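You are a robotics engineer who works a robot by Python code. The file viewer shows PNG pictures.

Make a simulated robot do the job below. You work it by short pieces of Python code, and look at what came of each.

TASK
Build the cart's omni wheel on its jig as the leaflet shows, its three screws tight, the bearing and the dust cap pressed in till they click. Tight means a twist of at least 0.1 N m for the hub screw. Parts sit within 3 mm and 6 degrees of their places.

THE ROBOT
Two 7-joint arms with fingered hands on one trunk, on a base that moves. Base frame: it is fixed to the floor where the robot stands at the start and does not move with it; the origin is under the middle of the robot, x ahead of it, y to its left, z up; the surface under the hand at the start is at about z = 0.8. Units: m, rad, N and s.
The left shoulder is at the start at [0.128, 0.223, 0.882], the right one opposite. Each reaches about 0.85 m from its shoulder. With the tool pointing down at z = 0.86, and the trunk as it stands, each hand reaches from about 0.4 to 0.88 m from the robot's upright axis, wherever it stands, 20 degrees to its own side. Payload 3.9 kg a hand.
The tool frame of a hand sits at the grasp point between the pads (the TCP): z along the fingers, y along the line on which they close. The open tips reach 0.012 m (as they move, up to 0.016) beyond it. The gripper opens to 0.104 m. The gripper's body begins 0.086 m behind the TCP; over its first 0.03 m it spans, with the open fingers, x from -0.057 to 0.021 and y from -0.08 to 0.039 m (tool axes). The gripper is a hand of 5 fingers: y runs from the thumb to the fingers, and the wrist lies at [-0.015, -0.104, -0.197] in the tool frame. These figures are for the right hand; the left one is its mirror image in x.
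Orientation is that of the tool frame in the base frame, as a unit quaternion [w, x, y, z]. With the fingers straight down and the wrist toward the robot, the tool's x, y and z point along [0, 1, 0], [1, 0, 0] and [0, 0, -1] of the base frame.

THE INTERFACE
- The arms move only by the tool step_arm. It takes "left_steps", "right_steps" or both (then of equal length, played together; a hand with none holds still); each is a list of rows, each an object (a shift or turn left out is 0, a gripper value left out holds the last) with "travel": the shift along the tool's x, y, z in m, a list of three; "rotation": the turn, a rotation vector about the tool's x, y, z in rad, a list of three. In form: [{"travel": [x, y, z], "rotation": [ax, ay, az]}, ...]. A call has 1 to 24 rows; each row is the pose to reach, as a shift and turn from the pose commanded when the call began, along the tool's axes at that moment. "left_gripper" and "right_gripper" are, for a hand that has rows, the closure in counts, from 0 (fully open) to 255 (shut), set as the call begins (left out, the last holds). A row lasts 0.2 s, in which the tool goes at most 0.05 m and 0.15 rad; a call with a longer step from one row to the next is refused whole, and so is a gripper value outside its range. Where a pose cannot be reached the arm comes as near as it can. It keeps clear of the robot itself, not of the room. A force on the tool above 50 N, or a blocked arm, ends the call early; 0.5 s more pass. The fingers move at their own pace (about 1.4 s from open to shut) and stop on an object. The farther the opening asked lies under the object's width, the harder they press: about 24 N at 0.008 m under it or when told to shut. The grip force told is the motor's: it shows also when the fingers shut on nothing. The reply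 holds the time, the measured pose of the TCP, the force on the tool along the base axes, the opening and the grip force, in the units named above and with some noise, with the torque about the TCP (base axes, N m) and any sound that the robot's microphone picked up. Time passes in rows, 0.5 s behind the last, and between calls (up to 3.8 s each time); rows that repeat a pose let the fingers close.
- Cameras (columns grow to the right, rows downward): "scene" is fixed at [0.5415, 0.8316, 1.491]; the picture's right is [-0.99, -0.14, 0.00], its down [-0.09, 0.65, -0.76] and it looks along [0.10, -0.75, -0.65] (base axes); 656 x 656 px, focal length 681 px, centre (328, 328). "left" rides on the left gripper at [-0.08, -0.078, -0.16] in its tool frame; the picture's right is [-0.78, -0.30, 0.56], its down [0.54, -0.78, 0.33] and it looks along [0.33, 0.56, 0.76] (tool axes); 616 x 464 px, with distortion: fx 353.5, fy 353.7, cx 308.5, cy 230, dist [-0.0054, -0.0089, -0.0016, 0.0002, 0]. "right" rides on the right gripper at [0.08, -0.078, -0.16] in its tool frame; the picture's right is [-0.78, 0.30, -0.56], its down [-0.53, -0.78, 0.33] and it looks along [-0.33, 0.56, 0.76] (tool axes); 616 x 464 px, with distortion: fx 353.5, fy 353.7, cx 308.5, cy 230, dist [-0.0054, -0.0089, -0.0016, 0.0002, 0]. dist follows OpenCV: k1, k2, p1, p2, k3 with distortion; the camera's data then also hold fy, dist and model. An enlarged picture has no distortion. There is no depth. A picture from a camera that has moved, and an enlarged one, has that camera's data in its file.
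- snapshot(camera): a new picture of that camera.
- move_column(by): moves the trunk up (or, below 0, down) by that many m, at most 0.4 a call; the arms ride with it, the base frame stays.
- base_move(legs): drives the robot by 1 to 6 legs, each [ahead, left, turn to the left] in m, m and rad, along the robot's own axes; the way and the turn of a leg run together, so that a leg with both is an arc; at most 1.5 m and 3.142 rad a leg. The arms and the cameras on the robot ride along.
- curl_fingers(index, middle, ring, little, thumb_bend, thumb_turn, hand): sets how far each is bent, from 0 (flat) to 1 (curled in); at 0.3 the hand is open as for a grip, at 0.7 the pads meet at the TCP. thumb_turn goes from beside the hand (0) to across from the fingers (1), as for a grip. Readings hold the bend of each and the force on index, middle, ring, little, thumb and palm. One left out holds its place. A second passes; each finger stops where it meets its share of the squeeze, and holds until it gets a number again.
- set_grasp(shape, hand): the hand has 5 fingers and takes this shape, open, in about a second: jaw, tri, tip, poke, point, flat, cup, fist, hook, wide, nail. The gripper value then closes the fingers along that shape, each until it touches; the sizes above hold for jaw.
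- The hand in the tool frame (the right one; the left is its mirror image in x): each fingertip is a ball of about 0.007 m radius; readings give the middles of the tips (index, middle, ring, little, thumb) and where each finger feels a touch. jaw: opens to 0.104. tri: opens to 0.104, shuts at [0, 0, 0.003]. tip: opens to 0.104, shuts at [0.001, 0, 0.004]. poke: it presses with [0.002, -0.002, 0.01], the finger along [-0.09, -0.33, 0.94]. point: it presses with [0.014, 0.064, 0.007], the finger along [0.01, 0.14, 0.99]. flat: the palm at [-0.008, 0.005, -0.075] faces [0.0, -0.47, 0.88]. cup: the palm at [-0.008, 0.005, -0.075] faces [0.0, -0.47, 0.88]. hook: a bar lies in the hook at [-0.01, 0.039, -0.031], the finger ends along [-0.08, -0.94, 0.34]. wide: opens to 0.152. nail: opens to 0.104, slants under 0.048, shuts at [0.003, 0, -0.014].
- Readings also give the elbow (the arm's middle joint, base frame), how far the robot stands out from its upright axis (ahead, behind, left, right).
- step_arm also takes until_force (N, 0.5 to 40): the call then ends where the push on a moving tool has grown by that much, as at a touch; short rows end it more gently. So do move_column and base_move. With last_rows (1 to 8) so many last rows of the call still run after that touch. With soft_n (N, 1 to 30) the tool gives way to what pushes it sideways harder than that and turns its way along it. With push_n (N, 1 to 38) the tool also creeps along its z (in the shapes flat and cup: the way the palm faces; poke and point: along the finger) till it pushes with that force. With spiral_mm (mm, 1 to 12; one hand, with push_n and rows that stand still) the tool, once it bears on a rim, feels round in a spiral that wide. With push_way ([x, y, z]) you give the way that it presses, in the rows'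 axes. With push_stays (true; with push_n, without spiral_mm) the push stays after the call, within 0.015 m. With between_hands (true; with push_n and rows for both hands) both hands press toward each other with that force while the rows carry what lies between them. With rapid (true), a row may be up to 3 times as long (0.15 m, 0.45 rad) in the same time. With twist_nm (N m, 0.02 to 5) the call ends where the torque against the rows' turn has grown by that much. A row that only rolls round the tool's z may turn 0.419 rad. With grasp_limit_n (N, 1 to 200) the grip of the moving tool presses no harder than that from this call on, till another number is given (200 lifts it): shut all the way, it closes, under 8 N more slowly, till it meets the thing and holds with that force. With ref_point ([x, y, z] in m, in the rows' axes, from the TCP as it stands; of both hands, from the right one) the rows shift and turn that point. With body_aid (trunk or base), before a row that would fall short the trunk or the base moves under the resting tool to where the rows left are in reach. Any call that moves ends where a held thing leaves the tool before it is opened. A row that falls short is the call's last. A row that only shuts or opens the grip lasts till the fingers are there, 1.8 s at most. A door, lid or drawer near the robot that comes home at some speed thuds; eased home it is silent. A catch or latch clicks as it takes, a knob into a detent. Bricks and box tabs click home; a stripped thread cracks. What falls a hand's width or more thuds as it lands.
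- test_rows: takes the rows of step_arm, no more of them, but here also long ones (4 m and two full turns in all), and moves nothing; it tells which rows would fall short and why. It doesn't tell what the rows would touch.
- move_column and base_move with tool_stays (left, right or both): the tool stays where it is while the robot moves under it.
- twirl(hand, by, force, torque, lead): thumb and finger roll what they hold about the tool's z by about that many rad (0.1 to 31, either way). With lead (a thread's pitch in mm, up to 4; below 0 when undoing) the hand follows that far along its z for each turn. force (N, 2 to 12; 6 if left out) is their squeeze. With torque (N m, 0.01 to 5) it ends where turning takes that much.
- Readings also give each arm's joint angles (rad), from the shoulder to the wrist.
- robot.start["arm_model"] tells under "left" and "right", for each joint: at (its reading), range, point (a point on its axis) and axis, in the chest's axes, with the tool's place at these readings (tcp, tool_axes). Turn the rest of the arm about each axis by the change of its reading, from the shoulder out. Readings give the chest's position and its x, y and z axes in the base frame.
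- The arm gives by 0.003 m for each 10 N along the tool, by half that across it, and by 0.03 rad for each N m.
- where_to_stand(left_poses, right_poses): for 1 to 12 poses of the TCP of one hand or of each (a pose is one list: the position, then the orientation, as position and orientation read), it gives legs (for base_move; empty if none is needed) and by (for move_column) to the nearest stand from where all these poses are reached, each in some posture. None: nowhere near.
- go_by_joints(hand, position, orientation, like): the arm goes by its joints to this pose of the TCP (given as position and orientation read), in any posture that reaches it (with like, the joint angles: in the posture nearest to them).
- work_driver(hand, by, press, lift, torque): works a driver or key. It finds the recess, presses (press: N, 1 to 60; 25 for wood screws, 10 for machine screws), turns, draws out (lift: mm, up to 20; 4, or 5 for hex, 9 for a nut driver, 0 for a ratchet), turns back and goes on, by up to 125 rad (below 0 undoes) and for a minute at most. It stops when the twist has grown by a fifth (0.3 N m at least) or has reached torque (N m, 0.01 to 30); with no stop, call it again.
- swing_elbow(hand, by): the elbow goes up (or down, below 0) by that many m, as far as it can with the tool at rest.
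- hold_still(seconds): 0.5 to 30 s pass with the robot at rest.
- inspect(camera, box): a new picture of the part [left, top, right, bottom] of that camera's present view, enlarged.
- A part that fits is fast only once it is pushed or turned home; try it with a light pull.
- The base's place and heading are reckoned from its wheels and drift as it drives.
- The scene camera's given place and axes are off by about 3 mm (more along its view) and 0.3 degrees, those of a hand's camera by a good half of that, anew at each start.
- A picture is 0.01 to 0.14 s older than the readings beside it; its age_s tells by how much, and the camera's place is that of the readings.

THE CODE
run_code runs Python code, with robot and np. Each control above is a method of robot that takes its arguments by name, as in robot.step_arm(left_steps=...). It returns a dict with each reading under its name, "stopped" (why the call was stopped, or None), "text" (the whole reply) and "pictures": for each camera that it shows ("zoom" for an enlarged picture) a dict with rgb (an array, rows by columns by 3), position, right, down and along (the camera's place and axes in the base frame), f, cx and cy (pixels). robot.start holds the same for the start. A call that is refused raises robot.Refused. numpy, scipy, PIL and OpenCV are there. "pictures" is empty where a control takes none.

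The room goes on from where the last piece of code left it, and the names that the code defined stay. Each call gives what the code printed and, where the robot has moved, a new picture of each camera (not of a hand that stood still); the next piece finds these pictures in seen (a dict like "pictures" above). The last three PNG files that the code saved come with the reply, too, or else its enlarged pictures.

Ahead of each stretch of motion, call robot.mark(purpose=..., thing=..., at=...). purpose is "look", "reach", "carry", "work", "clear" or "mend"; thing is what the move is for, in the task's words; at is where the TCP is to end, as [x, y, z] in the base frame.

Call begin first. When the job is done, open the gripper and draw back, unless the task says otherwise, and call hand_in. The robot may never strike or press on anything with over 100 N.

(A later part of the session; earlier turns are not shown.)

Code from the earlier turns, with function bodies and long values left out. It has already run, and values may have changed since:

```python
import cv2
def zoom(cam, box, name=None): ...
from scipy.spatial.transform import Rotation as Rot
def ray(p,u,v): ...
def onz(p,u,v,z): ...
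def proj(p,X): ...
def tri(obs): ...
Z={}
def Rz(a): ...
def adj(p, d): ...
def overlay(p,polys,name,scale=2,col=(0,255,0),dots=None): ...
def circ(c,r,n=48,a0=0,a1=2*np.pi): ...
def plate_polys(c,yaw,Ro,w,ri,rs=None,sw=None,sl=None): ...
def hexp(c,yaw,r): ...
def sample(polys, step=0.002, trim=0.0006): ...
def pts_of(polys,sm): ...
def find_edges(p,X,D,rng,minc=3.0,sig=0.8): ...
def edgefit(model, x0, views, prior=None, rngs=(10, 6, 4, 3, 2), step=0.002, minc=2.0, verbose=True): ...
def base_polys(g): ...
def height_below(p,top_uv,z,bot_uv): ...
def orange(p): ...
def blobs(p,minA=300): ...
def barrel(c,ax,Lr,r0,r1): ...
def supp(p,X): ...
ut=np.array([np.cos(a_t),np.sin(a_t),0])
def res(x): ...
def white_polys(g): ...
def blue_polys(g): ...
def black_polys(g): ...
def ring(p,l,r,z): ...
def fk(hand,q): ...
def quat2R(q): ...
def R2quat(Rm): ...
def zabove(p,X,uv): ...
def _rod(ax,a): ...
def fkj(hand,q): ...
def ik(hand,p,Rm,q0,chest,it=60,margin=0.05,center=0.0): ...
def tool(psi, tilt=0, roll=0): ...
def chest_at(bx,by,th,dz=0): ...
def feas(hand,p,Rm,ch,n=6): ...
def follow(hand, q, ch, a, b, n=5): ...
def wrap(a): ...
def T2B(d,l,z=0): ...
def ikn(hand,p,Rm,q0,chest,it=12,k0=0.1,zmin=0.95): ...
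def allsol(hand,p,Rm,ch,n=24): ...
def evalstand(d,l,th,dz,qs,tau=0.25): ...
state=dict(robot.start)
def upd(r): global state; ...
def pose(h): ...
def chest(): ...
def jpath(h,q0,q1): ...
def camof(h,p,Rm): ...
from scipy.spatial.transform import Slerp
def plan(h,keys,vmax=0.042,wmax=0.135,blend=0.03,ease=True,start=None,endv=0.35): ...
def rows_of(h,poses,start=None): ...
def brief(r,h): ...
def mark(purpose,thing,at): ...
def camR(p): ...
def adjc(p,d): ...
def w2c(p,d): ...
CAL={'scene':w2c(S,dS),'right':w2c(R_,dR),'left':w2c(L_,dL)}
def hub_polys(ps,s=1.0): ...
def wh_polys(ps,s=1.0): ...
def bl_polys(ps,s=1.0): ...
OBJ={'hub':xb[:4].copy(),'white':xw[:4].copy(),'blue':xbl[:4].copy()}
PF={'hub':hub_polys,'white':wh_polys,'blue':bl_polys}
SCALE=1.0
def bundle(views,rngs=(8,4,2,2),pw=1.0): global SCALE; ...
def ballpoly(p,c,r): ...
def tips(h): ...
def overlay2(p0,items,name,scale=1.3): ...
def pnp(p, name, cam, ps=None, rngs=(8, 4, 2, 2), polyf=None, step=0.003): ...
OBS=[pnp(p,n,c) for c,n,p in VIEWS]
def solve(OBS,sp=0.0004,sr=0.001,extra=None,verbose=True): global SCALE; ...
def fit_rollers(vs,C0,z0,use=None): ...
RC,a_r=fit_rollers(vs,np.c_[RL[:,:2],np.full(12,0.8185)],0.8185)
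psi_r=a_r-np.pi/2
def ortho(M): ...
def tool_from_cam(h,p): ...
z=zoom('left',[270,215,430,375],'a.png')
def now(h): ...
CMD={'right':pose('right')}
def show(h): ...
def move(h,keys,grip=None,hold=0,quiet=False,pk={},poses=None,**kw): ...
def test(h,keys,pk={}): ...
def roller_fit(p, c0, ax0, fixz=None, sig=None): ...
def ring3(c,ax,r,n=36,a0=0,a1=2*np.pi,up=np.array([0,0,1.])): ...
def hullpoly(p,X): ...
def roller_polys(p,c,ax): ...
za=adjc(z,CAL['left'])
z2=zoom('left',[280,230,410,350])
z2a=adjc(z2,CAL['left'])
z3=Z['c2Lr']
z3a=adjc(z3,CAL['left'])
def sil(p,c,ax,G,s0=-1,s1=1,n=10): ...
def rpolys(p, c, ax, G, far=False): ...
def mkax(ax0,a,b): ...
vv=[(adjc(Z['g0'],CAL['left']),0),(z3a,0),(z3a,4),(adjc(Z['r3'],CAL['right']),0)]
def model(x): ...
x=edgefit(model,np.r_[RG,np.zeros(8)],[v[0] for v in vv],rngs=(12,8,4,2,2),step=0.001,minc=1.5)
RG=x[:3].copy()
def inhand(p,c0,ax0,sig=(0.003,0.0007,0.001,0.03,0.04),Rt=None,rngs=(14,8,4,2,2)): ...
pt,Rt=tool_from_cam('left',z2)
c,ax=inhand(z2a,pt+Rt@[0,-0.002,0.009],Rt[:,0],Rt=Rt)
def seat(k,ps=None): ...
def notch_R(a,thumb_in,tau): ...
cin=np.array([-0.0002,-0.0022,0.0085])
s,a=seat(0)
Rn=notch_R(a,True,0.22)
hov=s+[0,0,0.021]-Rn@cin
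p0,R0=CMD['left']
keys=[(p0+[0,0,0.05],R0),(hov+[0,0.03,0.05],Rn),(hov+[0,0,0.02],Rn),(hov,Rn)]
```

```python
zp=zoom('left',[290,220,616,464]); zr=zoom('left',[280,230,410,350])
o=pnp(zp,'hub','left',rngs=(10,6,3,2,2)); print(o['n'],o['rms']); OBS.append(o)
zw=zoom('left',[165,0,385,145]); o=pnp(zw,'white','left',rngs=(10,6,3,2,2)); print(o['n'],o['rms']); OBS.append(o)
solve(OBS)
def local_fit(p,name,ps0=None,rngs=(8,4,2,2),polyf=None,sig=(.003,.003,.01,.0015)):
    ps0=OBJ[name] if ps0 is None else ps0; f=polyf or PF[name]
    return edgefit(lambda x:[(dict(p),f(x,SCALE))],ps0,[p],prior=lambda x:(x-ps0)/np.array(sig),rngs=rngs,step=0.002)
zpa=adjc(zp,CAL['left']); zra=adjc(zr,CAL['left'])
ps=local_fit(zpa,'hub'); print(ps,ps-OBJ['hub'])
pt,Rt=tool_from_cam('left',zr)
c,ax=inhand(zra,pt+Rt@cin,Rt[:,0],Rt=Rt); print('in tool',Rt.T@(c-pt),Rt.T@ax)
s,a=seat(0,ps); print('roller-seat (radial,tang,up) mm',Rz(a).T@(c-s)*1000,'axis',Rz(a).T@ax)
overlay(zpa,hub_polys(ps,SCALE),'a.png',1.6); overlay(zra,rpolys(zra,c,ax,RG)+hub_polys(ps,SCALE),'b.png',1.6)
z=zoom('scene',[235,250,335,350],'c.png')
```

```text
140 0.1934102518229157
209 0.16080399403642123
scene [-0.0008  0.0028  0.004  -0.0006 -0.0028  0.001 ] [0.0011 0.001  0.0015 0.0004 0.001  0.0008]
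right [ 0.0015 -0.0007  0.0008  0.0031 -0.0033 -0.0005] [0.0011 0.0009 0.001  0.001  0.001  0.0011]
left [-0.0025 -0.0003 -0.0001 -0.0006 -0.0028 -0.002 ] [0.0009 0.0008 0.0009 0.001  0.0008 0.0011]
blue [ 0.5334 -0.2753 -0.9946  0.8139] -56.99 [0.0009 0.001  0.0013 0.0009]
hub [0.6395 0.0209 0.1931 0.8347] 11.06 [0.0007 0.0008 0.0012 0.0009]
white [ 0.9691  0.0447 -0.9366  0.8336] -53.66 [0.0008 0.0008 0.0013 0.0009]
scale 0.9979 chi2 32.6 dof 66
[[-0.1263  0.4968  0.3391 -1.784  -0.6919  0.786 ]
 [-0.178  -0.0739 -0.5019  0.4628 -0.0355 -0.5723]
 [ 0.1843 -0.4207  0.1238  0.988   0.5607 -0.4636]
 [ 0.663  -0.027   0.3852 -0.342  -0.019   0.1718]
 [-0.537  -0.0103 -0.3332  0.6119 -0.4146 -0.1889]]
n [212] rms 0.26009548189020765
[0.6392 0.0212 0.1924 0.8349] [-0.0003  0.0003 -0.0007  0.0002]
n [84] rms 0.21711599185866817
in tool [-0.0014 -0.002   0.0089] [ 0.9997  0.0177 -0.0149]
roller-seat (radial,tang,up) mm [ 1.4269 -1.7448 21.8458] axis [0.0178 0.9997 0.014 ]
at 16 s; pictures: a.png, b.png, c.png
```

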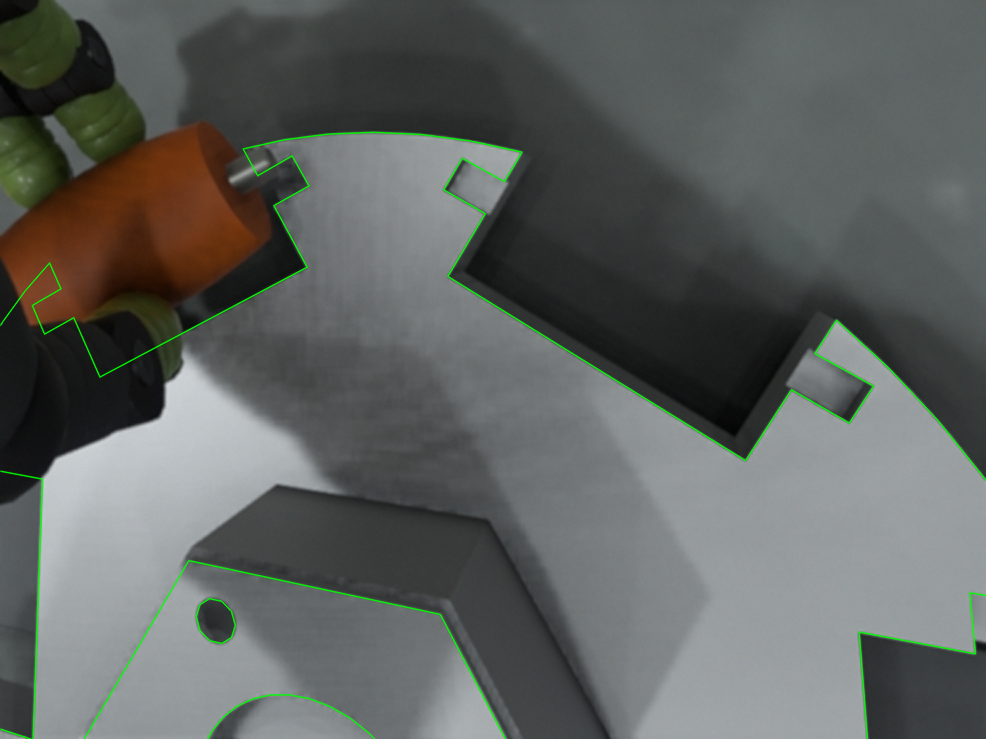

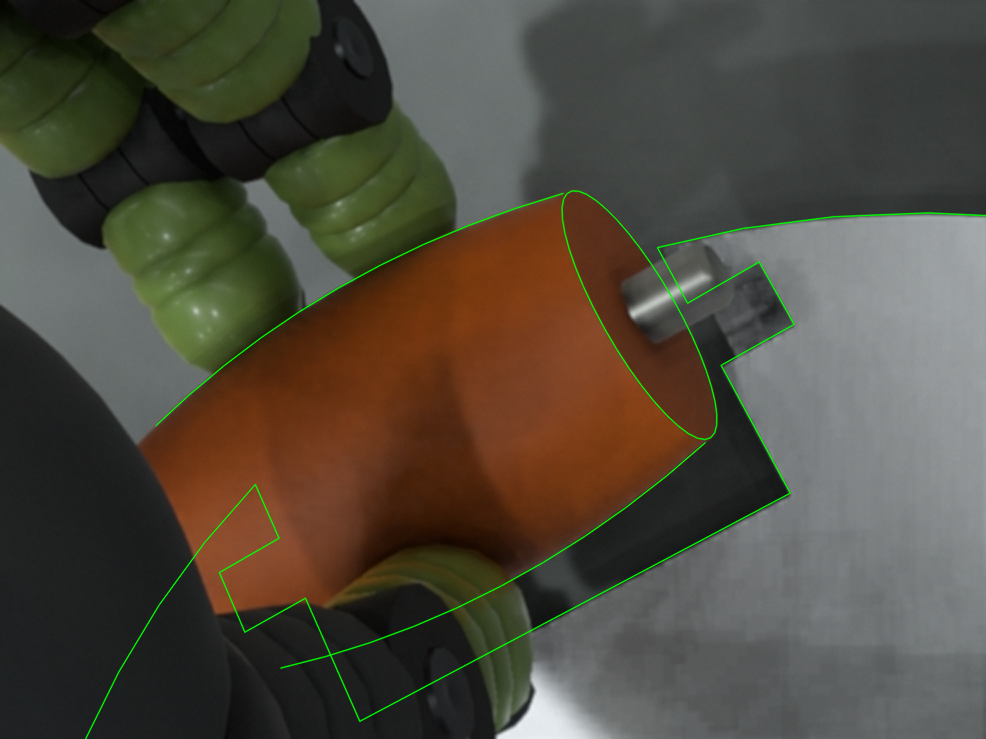

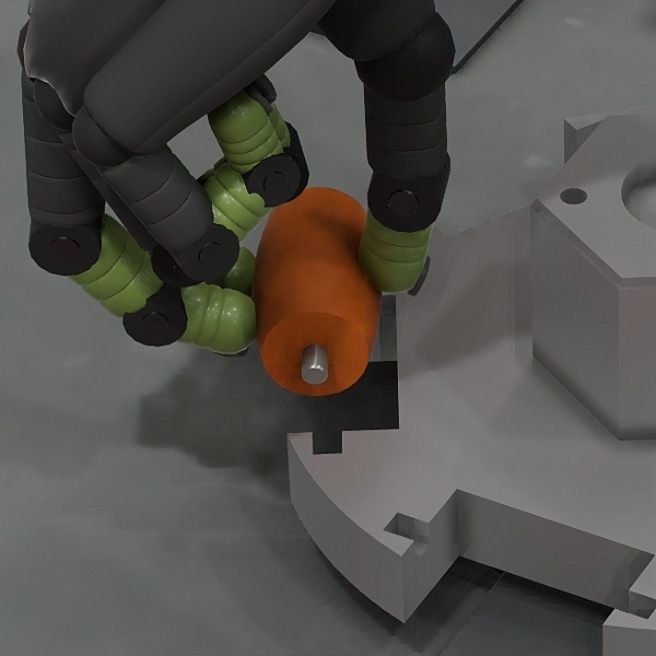

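```python
zs=z; zsa=adjc(zs,CAL['scene']); zq=zoom('right',[90,80,210,170]); zqa=adjc(zq,CAL['right'])
zq2=adjc(zoom('right',[5,75,205,225]),CAL['right']); zs2=adjc(zoom('scene',[270,240,410,380]),CAL['scene'])
psS=local_fit(zs2,'hub'); psR=local_fit(zq2,'hub'); print(psS-ps,psR-ps)
def shifted(p,ps_view,ps_ref):
    q=dict(p); q['position']=p['position']-np.array([ps_view[0]-ps_ref[0],ps_view[1]-ps_ref[1],ps_view[3]-ps_ref[3]]); return q
vS=shifted(zsa,psS,ps); vR=shifted(zqa,psR,ps)
def model(x):
    cc=c+x[:3]; aa=mkax(ax,x[3],x[4]); return [(dict(zra),rpolys(zra,cc,aa,RG)),(dict(vS),rpolys(vS,cc,-aa,RG,True)),(dict(vR),rpolys(vR,cc,aa,RG))]
x=edgefit(model,np.zeros(5),[zra,vS,vR],rngs=(8,4,2,2),step=0.001,minc=1.5)
print(Rz(a).T@x[:3]*1000,x[3:],Rz(a).T@(c+x[:3]-s)*1000,Rz(a).T@mkax(ax,x[3],x[4]))
m=model(x); overlay(*m[1],'a.png',1.3); overlay(*m[2],'b.png',1.3)
c2=c+x[:3]; ax2=mkax(ax,x[3],x[4])
```

```text
n [508] rms 0.1878513711213366
n [550] rms 0.19854667880342908
[ 0.0004 -0.0006  0.001  -0.0004] [ 0.0011 -0.0008  0.0001 -0.0004]
n [84, 100, 92] rms 0.33911075374161287
[-0.2296 -0.2434  0.9202] [-0.0031  0.0038] [ 1.1973 -1.9881 22.766 ] [0.0148 0.9997 0.0178]
at 16 s; pictures: a.png, b.png
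```

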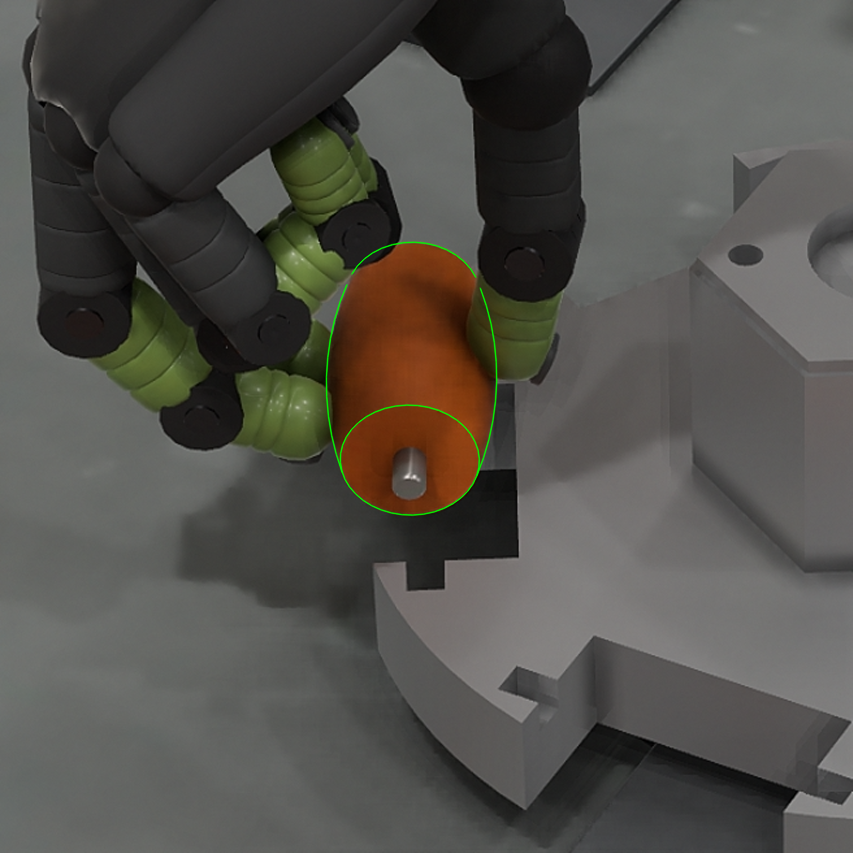

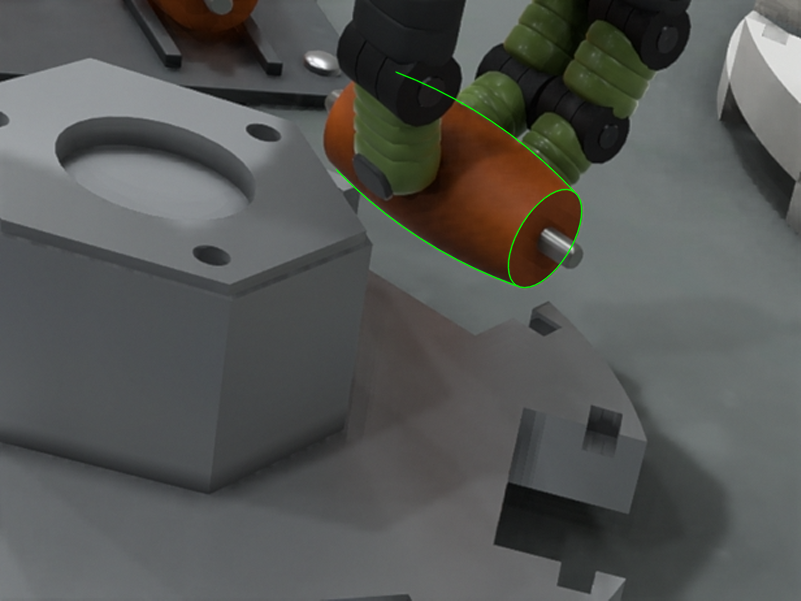

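```python
def align_rot(ax,want):
    if ax@want<0: want=-want
    v=np.cross(ax,want); return Rot.from_rotvec(v).as_matrix()
def seat_poses(c,ax,s,a,over=0.0008):
    p0,R0=CMD['left']; pt,Rt=now('left'); dR=align_rot(ax,Rz(a)@[0,1,0]); off=c-pt
    pe=p0+(s-c)+(off-dR@off); H=(c-s)[2]
    hs=[H-0.002,H-0.005]+list(np.linspace(H-0.009,-over,4))
    return [(pe+[0,0,hh],dR@R0) for hh in hs]
PS=seat_poses(c2,ax2,s,a); cin2=Rt.T@(c2-pt)
mark('carry','roller into the far lower notch',PS[-1][0])
r=move('left',None,poses=PS,until_force=2.5); print(PS[-1][0]); pt,Rt=show('left')
zp=adjc(zoom('left',[290,220,616,464]),CAL['left']); zr=adjc(zoom('left',[280,230,410,350]),CAL['left'])
ps=local_fit(zp,'hub'); c,ax=inhand(zr,pt+Rt@cin2,Rt[:,0],Rt=Rt); print('in tool',Rt.T@(c-pt),Rt.T@ax)
s,a=seat(0,ps); print('roller-seat (radial,tang,up) mm',Rz(a).T@(c-s)*1000,'axis',Rz(a).T@ax)
overlay(zr,rpolys(zr,c,ax,RG)+hub_polys(ps,SCALE),'b.png',1.4); z=zoom('scene',[245,265,325,345],'c.png')
```

```text
t=18.2 stop=stopped in row 6 (left hand): the force on the tool changed by as much as was asked; the commanded pose now lies on the row's line, as far along as the tool got p=[0.7257 0.0398 0.8392] F=[0.3, 0.8, 1.2] T=[0.01, 0.02, 0.0] w=0.0237 gf=7.6 ff=[4.6, 2.5, 0.0, 0.0, 8.1, 0.0]
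   | left_touch: [[-0.0091, 0.0126, 0.0049], [0.0082, 0.0113, 0.0048], -, -, [-0.0011, -0.0179, 0.0062]]
   | left joints allow a turn about the tool's z of: [1.222, -0.524]
   | stopped in row 6 (left hand): the force on the tool changed by as much as was asked; the commanded pose now lies on the row's line, as far along as the tool got
[0.7258 0.0409 0.8361]
now [0.7259 0.0385 0.8413] off cmd mm [ 0.2 -1.3  2.1] mrad [-0.9  2.   1.2]
n [154] rms 0.23191583358780704
n [77] rms 0.45504840919391504
in tool [-0.0009 -0.0028  0.0076] [ 0.9985 -0.0227 -0.049 ]
roller-seat (radial,tang,up) mm [-0.889   0.7364  1.7013] axis [-0.0228  0.999   0.0381]
at 18 s; pictures: scene, left, b.png, c.png
```

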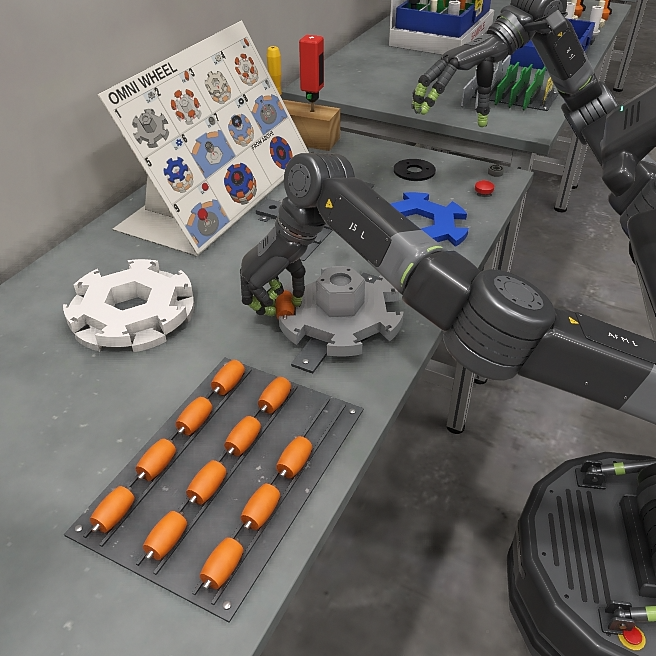

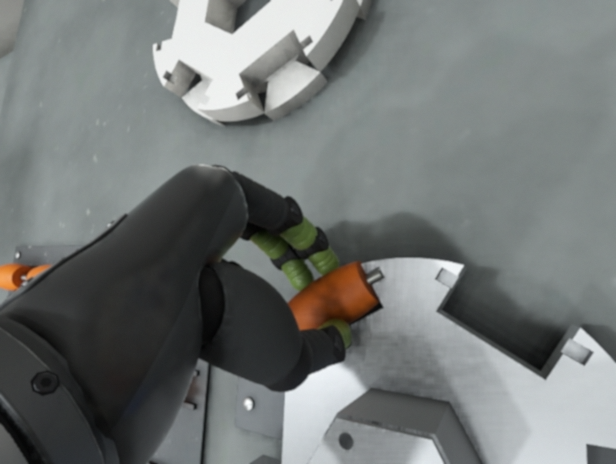

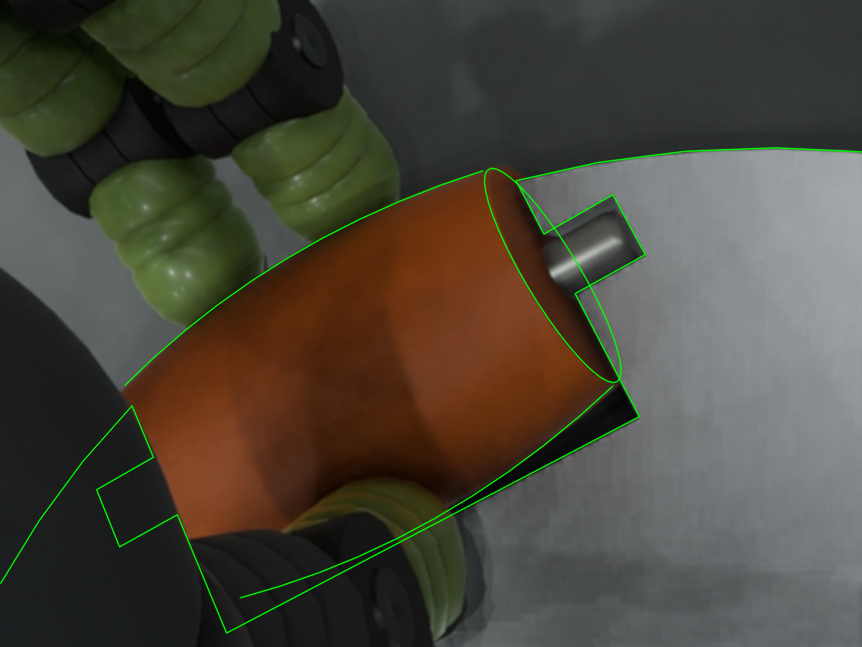

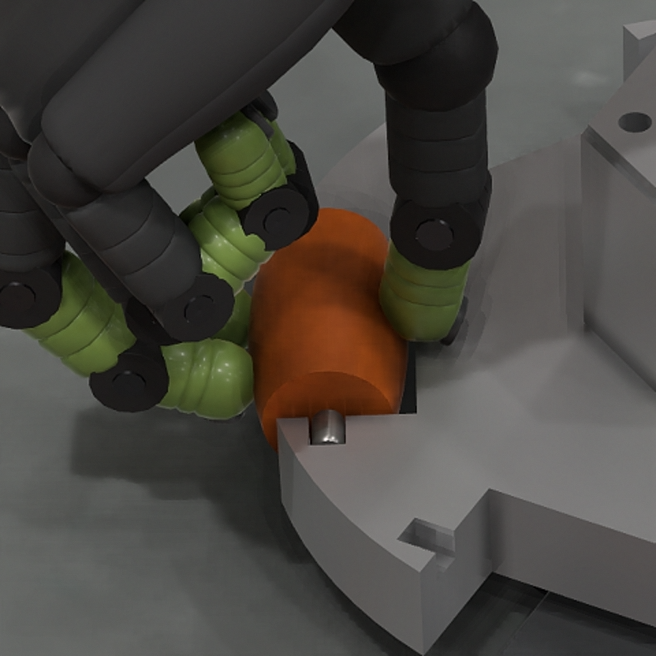

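```python
ptH,RtH=tool_from_cam('left',zra)
def onplane(p,uv,p0,n):
    o,d=ray(p,*uv); return o+d*((p0-o)@n)/(d@n)
for n,uv,xx in[('PIP',(57,249),0.017),('DIP',(155,319),0.016),('thumbIP',(403,203),0.009),('ringPIP',(210,258),0.034),('ringDIP',(277,181),0.034)]:
    print(n,RtH.T@(onplane(zsa,uv,ptH+RtH[:,0]*xx,RtH[:,0])-ptH))
ch=chest(); h='left'
pk=(RC[1]+[0,0,0.06],psi_r,0)
q0,e,pts=ikn(h,pk[0],tool(psi_r),[2.4,0.96,-1.6,1.7,1.54,-1.2,0.47],ch,it=30); print(q0)
for k in(2,4,6,8,10):
    s,a=seat(k)
    for tin,tau in((1,.25),(1,.4),(0,.25),(0,.5),(0,.6)):
        ps_=a if tin else a+np.pi
        for dp in {wrap(ps_-psi_r),wrap(ps_-psi_r)-2*np.pi*np.sign(wrap(ps_-psi_r))}:
            if abs(dp)>3.8: continue
            q,e,m,pts=follow(h,q0,ch,pk,(s+[0,0,0.008],psi_r+dp,-tau if tin else tau),n=10)
            print(k,'in ' if tin else 'out',tau,round(np.degrees(dp)),'err',round(e,4),'margin',round(m,2),q.round(2),'elbow',pts[3].round(2),'wrist',pts[5].round(2))
```

```text
PIP [ 0.017   0.045  -0.0318]
DIP [ 0.016   0.03   -0.0065]
thumbIP [ 0.009  -0.0308 -0.0182]
ringPIP [ 0.034   0.0094 -0.0328]
ringDIP [ 0.034  -0.0102 -0.0489]
[ 2.5342  0.9779 -1.7466  1.4594  1.7349 -1.2285  0.1673]
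2 in  0.25 90 err 0.0 margin 0.24 [ 2.53  0.19 -1.94  1.09  1.79 -1.77  2.01] elbow [0.42 0.26 1.04] wrist [0.64 0.06 1.06]
2 in  0.4 90 err 0.0 margin 0.28 [ 2.51  0.25 -1.92  1.07  1.87 -1.73  1.97] elbow [0.42 0.28 1.03] wrist [0.65 0.09 1.06]
2 out 0.25 -90 err 0.0 margin 0.29 [ 2.21  0.33 -1.61  0.62  2.57 -1.71 -1.45] elbow [0.44 0.31 0.95] wrist [0.73 0.24 1.01]
2 out 0.5 -90 err 0.0 margin 0.14 [ 2.12  0.34 -1.53  0.52  2.72 -1.76 -1.5 ] elbow [0.44 0.31 0.92] wrist [0.74 0.27 0.96]
2 out 0.6 -90 err 0.0 margin 0.09 [ 2.08  0.33 -1.49  0.48  2.78 -1.78 -1.52] elbow [0.45 0.31 0.91] wrist [0.75 0.28 0.94]
4 in  0.25 150 err 0.0 margin 0.01 [ 2.79  0.05 -2.38  1.22  2.53 -1.74  2.99] elbow [0.37 0.22 1.11] wrist [0.61 0.04 1.06]
4 in  0.25 -210 err 0.0066 margin 0.01 [ 2.49  0.23 -1.8   1.26  2.1  -2.   -2.99] elbow [0.42 0.28 1.03] wrist [0.6  0.04 1.06]
4 in  0.4 150 err 0.0 margin 0.01 [ 2.88  0.12 -2.42  1.37  2.57 -1.55  2.99] elbow [0.35 0.24 1.12] wrist [0.59 0.06 1.06]
4 in  0.4 -210 err 0.0 margin 0.04 [ 2.48  0.33 -1.72  1.37  2.05 -1.91 -2.96] elbow [0.41 0.31 1.03] wrist [0.59 0.06 1.06]
4 out 0.25 -30 err 0.0 margin 0.46 [ 2.51  0.88 -1.8   1.95  1.7  -0.73  0.29] elbow [0.33 0.46 0.99] wrist [0.5  0.21 1.01]
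4 out 0.5 -30 err 0.0 margin 0.42 [ 2.52  1.   -1.92  2.09  1.44 -0.41  0.46] elbow [0.3  0.48 0.97] wrist [0.47 0.24 0.96]
4 out 0.6 -30 err 0.0 margin 0.38 [ 2.51  1.04 -1.96  2.13  1.2  -0.29  0.65] elbow [0.29 0.49 0.97] wrist [0.47 0.24 0.94]
6 in  0.25 210 err 0.1987 margin 0.01 [ 2.56 -0.12 -2.56  0.62  2.85 -2.    2.99] elbow [0.41 0.17 1.04] wrist [0.69 0.05 1.05]
6 in  0.25 -150 err 0.0 margin 0.18 [ 2.41  0.13 -1.68  1.12  2.34 -1.83 -1.88] elbow [0.43 0.24 1.01] wrist [ 0.61 -0.    1.06]
6 in  0.4 210 err 0.2038 margin 0.01 [ 2.54 -0.14 -2.56  0.54  2.85 -2.    2.99] elbow [0.42 0.16 1.04] wrist [0.69 0.05 1.07]
6 in  0.4 -150 err 0.0 margin 0.26 [ 2.44  0.16 -1.66  1.26  2.23 -1.74 -1.81] elbow [0.43 0.25 1.02] wrist [ 0.58 -0.01  1.06]
6 out 0.25 30 err 0.0 margin 0.37 [ 2.6   0.27 -1.75  1.98  1.24 -1.6   1.88] elbow [0.4  0.29 1.06] wrist [ 0.41 -0.01  1.01]
6 out 0.5 30 err 0.0 margin 0.28 [ 2.6   0.21 -1.81  2.11  1.01 -1.73  2.06] elbow [0.4  0.27 1.06] wrist [ 0.37 -0.02  0.96]
6 out 0.6 30 err 0.0 margin 0.22 [ 2.6   0.17 -1.85  2.15  0.92 -1.79  2.12] elbow [0.4  0.26 1.06] wrist [ 0.36 -0.02  0.94]
8 in  0.25 -90 err 0.0 margin 0.4 [ 2.36  0.   -1.63  0.86  2.22 -1.54 -1.  ] elbow [0.44 0.2  1.  ] wrist [ 0.64 -0.01  1.06]
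8 in  0.4 -90 err 0.0 margin 0.32 [ 2.39 -0.08 -1.67  0.8   2.14 -1.61 -0.98] elbow [0.43 0.17 1.  ] wrist [ 0.63 -0.05  1.06]
8 out 0.25 90 err 0.013 margin 0.01 [ 2.55 -0.39 -2.05  0.87  1.71 -2.    2.2 ] elbow [0.39 0.08 1.03] wrist [ 0.54 -0.18  1.01]
8 out 0.5 90 err 0.0417 margin 0.01 [ 2.59 -0.39 -2.11  1.04  1.64 -2.    2.25] elbow [0.38 0.08 1.04] wrist [ 0.52 -0.19  0.97]
8 out 0.6 90 err 0.0539 margin 0.01 [ 2.61 -0.39 -2.14  1.1   1.6  -2.    2.26] elbow [0.38 0.08 1.04] wrist [ 0.51 -0.18  0.96]
10 in  0.25 -30 err 0.0 margin 0.36 [ 2.36 -0.04 -1.71  0.67  1.97 -1.36 -0.14] elbow [0.44 0.19 1.  ] wrist [0.67 0.01 1.06]
10 in  0.4 -30 err 0.0058 margin 0.01 [ 2.31 -0.37 -1.71  0.04  1.95 -1.62 -0.43] elbow [0.43 0.11 0.98] wrist [ 0.69 -0.02  1.06]
10 out 0.25 150 err 0.1258 margin 0.01 [ 2.5  -0.39 -2.56  0.53  2.5  -2.    2.79] elbow [0.4  0.08 1.01] wrist [ 0.65 -0.09  1.01]
10 out 0.25 -210 err 0.2273 margin 0.08 [ 2.3  -0.17 -1.63  0.34  2.26 -1.93 -2.62] elbow [0.42 0.1  0.97] wrist [0.7  0.02 1.05]
10 out 0.5 150 err 0.166 margin 0.01 [ 2.52 -0.39 -2.56  0.66  2.42 -2.    2.76] elbow [0.4  0.08 1.02] wrist [ 0.64 -0.1   0.99]
10 out 0.5 -210 err 0.2527 margin 0.1 [ 2.23 -0.09 -1.52  0.34  2.42 -1.91 -2.26] elbow [0.44 0.13 0.96] wrist [0.72 0.06 1.03]
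10 out 0.6 150 err 0.1813 margin 0.01 [ 2.53 -0.39 -2.56  0.7   2.38 -2.    2.74] elbow [0.4  0.08 1.02] wrist [ 0.63 -0.1   0.98]
10 out 0.6 -210 err 0.2074 margin 0.01 [ 2.54 -0.39 -2.56  0.76  2.64 -2.   -2.99] elbow [0.39 0.08 1.02] wrist [ 0.63 -0.1   0.97]
at 18 s; pictures: none, as the robot has not moved
```

```python
import re
def move(h,keys,grip=None,hold=0,quiet=False,pk={},poses=None,check=False,**kw):
    if poses is None: poses=plan(h,keys,start=CMD[h],**pk)
    poses=list(poses)+[poses[-1]]*hold
    assert len(poses)<=24,len(poses)
    a={h+'_steps':rows_of(h,poses,CMD[h])}
    if check:
        t=robot.test_rows(**a)['text']
        if not t.startswith('every row is in reach'): print(t); raise RuntimeError('reach')
    if grip is not None: a[h+'_gripper']=int(grip)
    st0=CMD[h]; r=upd(robot.step_arm(**a,**kw))
    if 'push_n' in kw or 'soft_n' in kw: CMD[h]=pose(h)
    elif r['stopped']:
        m=re.search(r'row (\d+)',r['stopped']); CMD[h]=pose(h)
        if m and "row's line" in r['stopped']:
            i=int(m.group(1)); A=([st0]+poses)[i-1]; B=poses[i-1]; d=B[0]-A[0]
            t=(pose(h)[0]-A[0])@d/max(d@d,1e-12); CMD[h]=(A[0]+d*t,B[1])
    else: CMD[h]=poses[-1]
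    if not quiet: brief(r,h)
    return r
def brief(r,h):
    p,Rm=pose(h)
    print(f"t={r.get('clock')} stop={(r.get('stopped') or '')[:60]} p={p} F={r.get(h+'_ft_force')} T={r.get(h+'_torque')} w={r.get(h+'_grip_width')} gf={r.get(h+'_finger_force')} ff={r.get(h+'_finger forces')}")
    known=set(robot.start.keys())
    for l in r['text'].split('\n'):
        if l.split(':')[0] not in known and 'joints allow' not in l and not l.startswith('stopped in row') and not('mean force' in l and not l.startswith(h)): print('   |',l)
CMD['left']=(np.array([0.7258,0.0409,0.8392]),PS[-1][1])
def to_roller(i,zsafe=0.89,release=True):
    p0,R0=CMD['left']; g=RC[i]+[0,0,0.0085]; Rg=tool(psi_r)
    keys=[(p0+[0,0,0.03]-0.006*R0[:,2],R0),(np.r_[p0[:2]*0.85+g[:2]*0.15,zsafe],Slerp([0,1],Rot.from_matrix([R0,Rg]))(0.15).as_matrix()),(np.r_[p0[:2]*0.12+g[:2]*0.88,zsafe],Slerp([0,1],Rot.from_matrix([R0,Rg]))(0.92).as_matrix()),(g+[0,0,0.03],Rg),(g,Rg)]
    ps=plan('left',keys,start=CMD['left'],vmax=0.04,wmax=0.145,blend=0.015,endv=0.25)
    mark('clear','seated roller',p0+[0,0,0.03])
    move('left',None,poses=[CMD['left']],grip=150,quiet=True)
    mark('reach','next roller',g)
    r=move('left',None,poses=ps,check=True); return r
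r=to_roller(1); show('left')
z=zoom('scene',[245,265,325,345],'c.png')
```

```text
t=22.5 stop= p=[0.6609 0.3123 0.8254] F=[0.0, -0.1, 0.6] T=[0.02, 0.0, 0.03] w=0.0435 gf=0.2 ff=[0.1, 0.0, 0.1, 0.0, 0.1, 0.0]
now [0.6605 0.3116 0.8255] off cmd mm [ 0.5 -0.  -1.2] mrad [ 1.2 -0.4 -1.4]
at 22 s; pictures: scene, left, c.png
```

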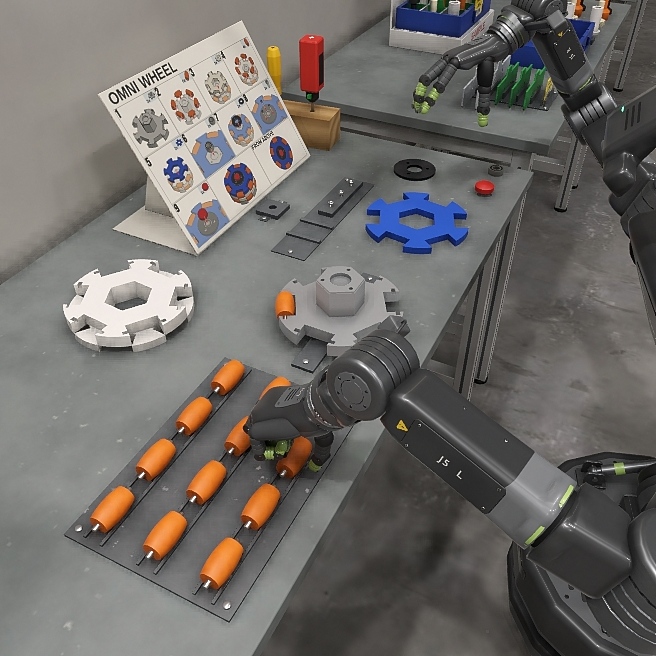

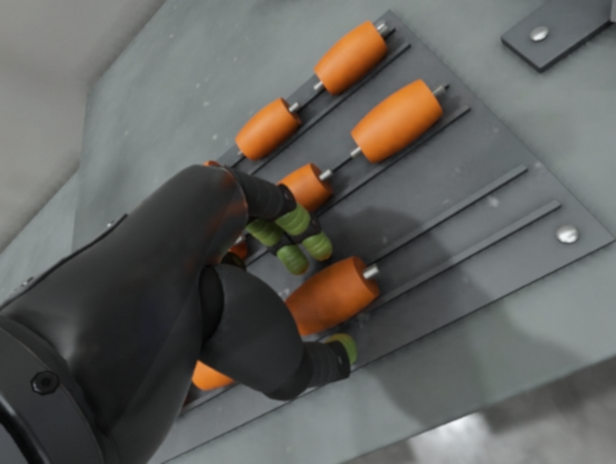

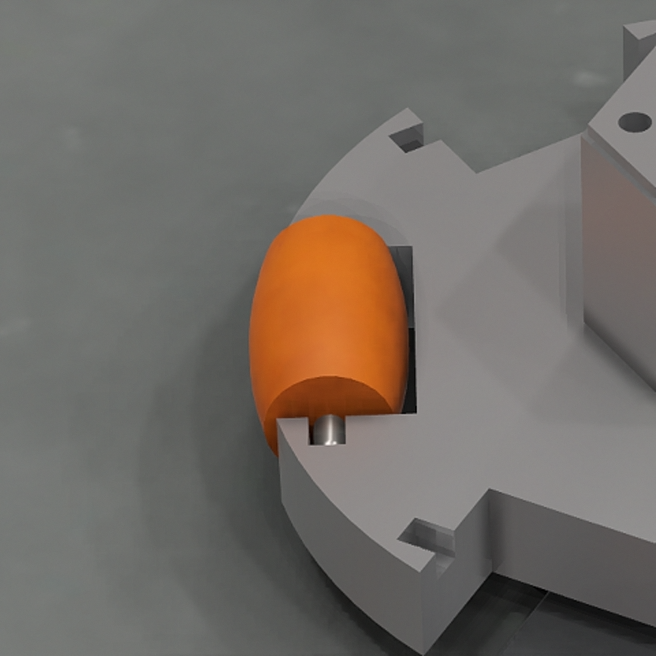

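```python
cin=np.array([-0.001,-0.002,0.0085])
def sl(Ra,Rb,t): return Slerp([0,1],Rot.from_matrix([Ra,Rb]))(t).as_matrix()
def grip_and_carry(k,tin,tau,zsafe,obj='hub',dz=0):
    mark('reach','roller',CMD['left'][0])
    move('left',None,poses=[CMD['left']],grip=255,grasp_limit_n=8)
    assert 0.02<state['left_grip_width']<0.031
    s,a=seat(k,OBJ[obj]); Rn=notch_R(a,tin,tau); hov=s+[0,0,0.020]-Rn@cin; p0,R0=CMD['left']
    keys=[(p0+[0,0,0.035],R0),(np.r_[p0[:2]*0.85+hov[:2]*0.15,zsafe],sl(R0,Rn,0.15)),(np.r_[p0[:2]*0.08+hov[:2]*0.92,zsafe],sl(R0,Rn,0.94)),(hov+[0,0,0.018],Rn),(hov,Rn)]
    mark('carry','roller to its notch',hov)
    return move('left',keys,pk=dict(vmax=0.04,wmax=0.145,blend=0.015,endv=0.25),check=True)
def measure(k,obj='hub',add=True,box=[290,60,616,464],polyf=None):
    z0=zoom('left',[290,220,616,464]); z1=zoom('left',[290,0,616,244]); zr=adjc(zoom('left',[280,230,410,350]),CAL['left'])
    vs=[adjc(z,CAL['left']) for z in(z0,z1)]; ps0=OBJ[obj]; f=polyf or PF[obj]
    ps=edgefit(lambda x:[(dict(v),f(x,SCALE)) for v in vs],ps0,vs,prior=lambda x:(x-ps0)/np.array((.003,.003,.01,.001)),rngs=(10,5,3,2),step=0.002)
    pt,Rt=tool_from_cam('left',z0); ty=np.array(state['left_fingertips'])[:,1]; c0=np.array([cin[0],((ty[0]+ty[1])/2+ty[4])/2,cin[2]])
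    c,ax=inhand(zr,pt+Rt@c0,Rt[:,0],Rt=Rt); s,a=seat(k,ps)
    print('plate',(ps-ps0)*1000,'in tool',Rt.T@(c-pt)*1000,Rt.T@ax,'\nroller-seat (radial,tang,up) mm',Rz(a).T@(c-s)*1000,'axis',Rz(a).T@ax)
    full=adjc(robot.snapshot(camera='left')['pictures']['left'],CAL['left'])
    overlay(full,f(ps,SCALE),'a.png',1.5); overlay(zr,rpolys(zr,c,ax,RG)+f(ps,SCALE),'b.png',1.3)
    return dict(c=c,ax=ax,s=s,a=a,ps=ps,z=(z0,z1))
grip_and_carry(10,True,0.3,0.925); show('left'); M=measure(10)
```

```text
t=23.8 stop= p=[0.6605 0.3121 0.8274] F=[0.8, 0.3, 1.5] T=[0.01, 0.01, -0.02] w=0.0252 gf=7.6 ff=[2.0, 3.5, 0.0, 0.1, 4.3, 0.0]
   | left_mean force: [0.57, -0.15, 0.2]
   | left_touch: [[-0.009, 0.0146, 0.0054], [0.0077, 0.0142, 0.0055], -, -, [-0.0002, -0.0141, 0.0054]]
left hand would fall short: row 11, 12, 13, 14 (row 11: the arm is stretched; short by 0.005 m and 0.0 rad; another posture of the arm reaches the last pose; with body_aid the robot looks for a place from which the rows are in reach)
left fingertips at the last pose, as now bent (base frame): [[0.704, -0.065, 0.85], [0.717, -0.053, 0.85], [0.725, -0.037, 0.916], [0.733, -0.03, 0.922], [0.686, -0.031, 0.863]]
Traceback (most recent call last):
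  File "code41", line 22, in <module>
    grip_and_carry(10,True,0.3,0.925); show('left'); M=measure(10)
    ~~~~~~~~~~~~~~^^^^^^^^^^^^^^^^^^^
  File "code41", line 11, in grip_and_carry
    return move('left',keys,pk=dict(vmax=0.04,wmax=0.145,blend=0.015,endv=0.25),check=True)
  File "code40", line 10, in move
    if not t.startswith('every row is in reach'): print(t); raise RuntimeError('reach')
                                                            ^^^^^^^^^^^^^^^^^^^^^^^^^^^
RuntimeError: reach
at 24 s; pictures: scene, left
```

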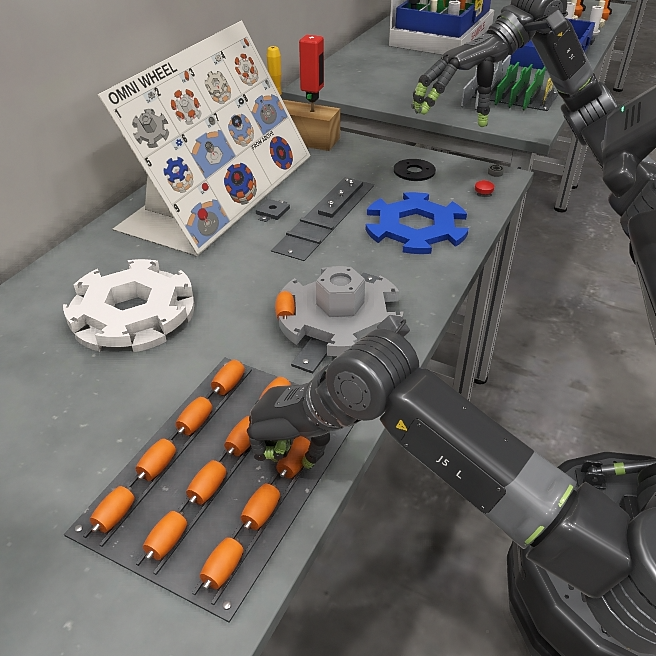

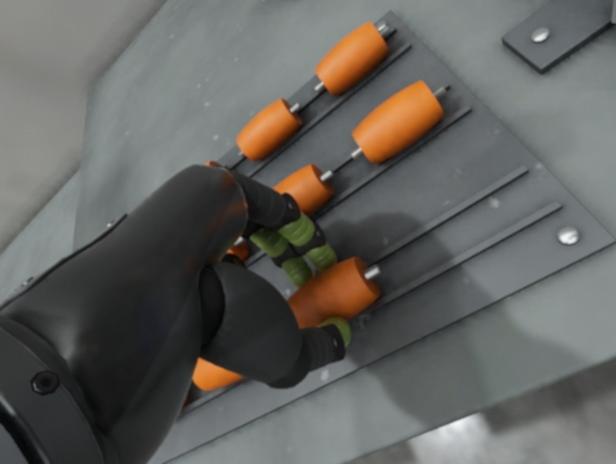

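```python
def grip_roller():
    mark('reach','roller',CMD['left'][0])
    move('left',None,poses=[CMD['left']],grip=255,grasp_limit_n=8)
    assert 0.02<state['left_grip_width']<0.031
def carry(k,tin,tau,zsafe,obj='hub',dry=False):
    s,a=seat(k,OBJ[obj]); Rn=notch_R(a,tin,tau); hov=s+[0,0,0.020]-Rn@cin; p0,R0=CMD['left']
    keys=[(p0+[0,0,0.035],R0),(np.r_[p0[:2]*0.85+hov[:2]*0.15,zsafe],sl(R0,Rn,0.15)),(np.r_[p0[:2]*0.08+hov[:2]*0.92,zsafe],sl(R0,Rn,0.94)),(hov+[0,0,0.015],Rn),(hov,Rn)]
    pk=dict(vmax=0.04,wmax=0.145,blend=0.015,endv=0.25)
    if dry: return test('left',keys,pk)
    mark('carry','roller to its notch',hov)
    return move('left',keys,pk=pk,check=True)
carry(2,True,0.28,0.90); show('left'); M=measure(2)
```

```text
t=27.2 stop= p=[0.6695 0.1063 0.8598] F=[0.2, 0.9, 0.0] T=[0.02, -0.02, 0.0] w=0.0231 gf=8.5 ff=[2.8, 4.0, 0.1, 0.0, 6.5, 0.1]
   | left_touch: [[-0.0086, 0.0141, 0.0042], [0.0079, 0.0137, 0.0053], -, -, [0.0005, -0.0148, 0.0045]]
now [0.6692 0.1056 0.8604] off cmd mm [ 1.7 -0.1  0.8] mrad [-1.4  1.1 -0.5]
n [208, 0] rms 0.2394137178913495
n [84] rms 0.24848104292369044
plate [-0.1398 -0.1063 -1.0963  0.5162] in tool [-1.6668 -0.8941  9.0545] [ 0.9997  0.0001 -0.026 ] 
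roller-seat (radial,tang,up) mm [ 1.4779 -2.2944 19.4525] axis [0.0067 0.9997 0.0255]
at 27 s; pictures: scene, left, a.png, b.png
```

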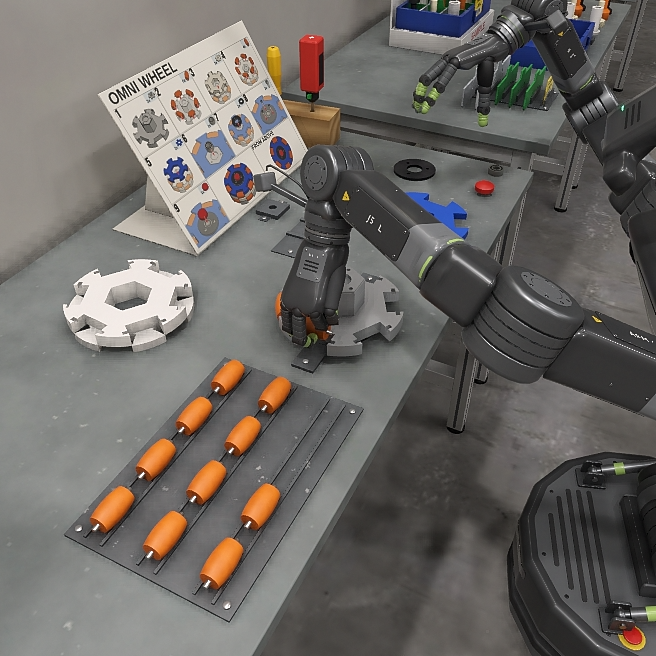

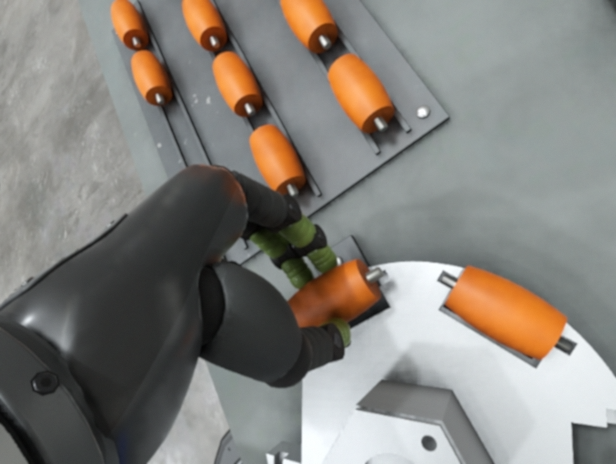

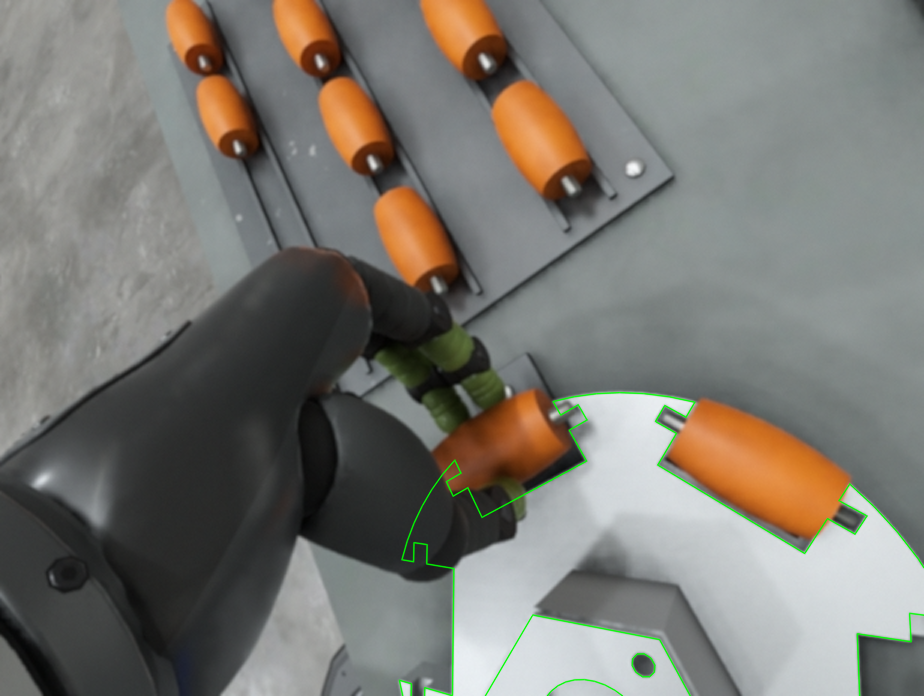

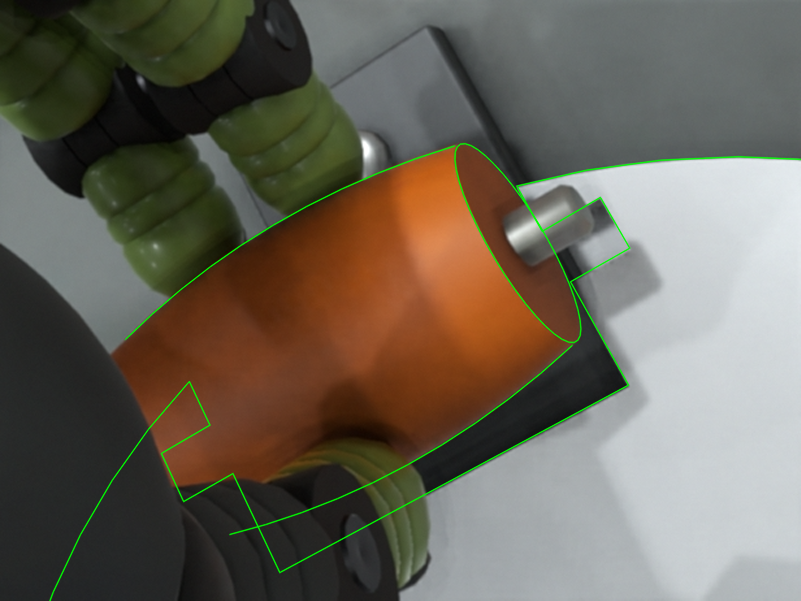

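```python
def seat_poses(c,ax,s,a,over=0.0008):
    p0,R0=CMD['left']; pt,Rt=now('left'); dR=align_rot(ax,Rz(a)@[0,1,0]); off=c-pt
    pe=p0+(s-c)+(off-dR@off); H=(c-s)[2]
    hs=[H-0.001,H-0.0035]+list(np.linspace(H-0.0075,-over,4))
    return [(pe+[0,0,hh],dR@R0) for hh in hs]
def insert(M):
    pt,Rt=now('left'); c=M['c']-0.0005*Rt@np.array([0.3,0.4,0.87])
    PS=seat_poses(c,M['ax'],M['s'],M['a'])
    mark('carry','roller into its notch',PS[-1][0])
    r=move('left',None,poses=PS,until_force=2.5); p2,R2=now('left')
    cn=p2+R2@Rt.T@(c-pt); e=Rz(M['a']).T@(cn-M['s'])*1000; print('by arm: roller-seat mm',e)
    zoom('left',[280,220,430,350],'b.png'); return e
e=insert(M)
o=pnp(M['z'][0],'hub','left',rngs=(6,3,2,2)); print(o['n'],o['rms']); OBS.append(o)
```

```text
t=29.1 stop= p=[0.6649 0.1041 0.838 ] F=[0.9, 0.2, -0.5] T=[0.0, 0.01, -0.02] w=0.0224 gf=8.0 ff=[2.9, 3.5, 0.0, 0.0, 6.2, 0.0]
   | left_touch: [[-0.0086, 0.0146, 0.0052], [0.0079, 0.0138, 0.0053], -, -, [-0.0002, -0.0151, 0.0048]]
by arm: roller-seat mm [-1.4057  0.2302 -0.8993]
139 0.2253590662975133
at 29 s; pictures: scene, left, b.png
```

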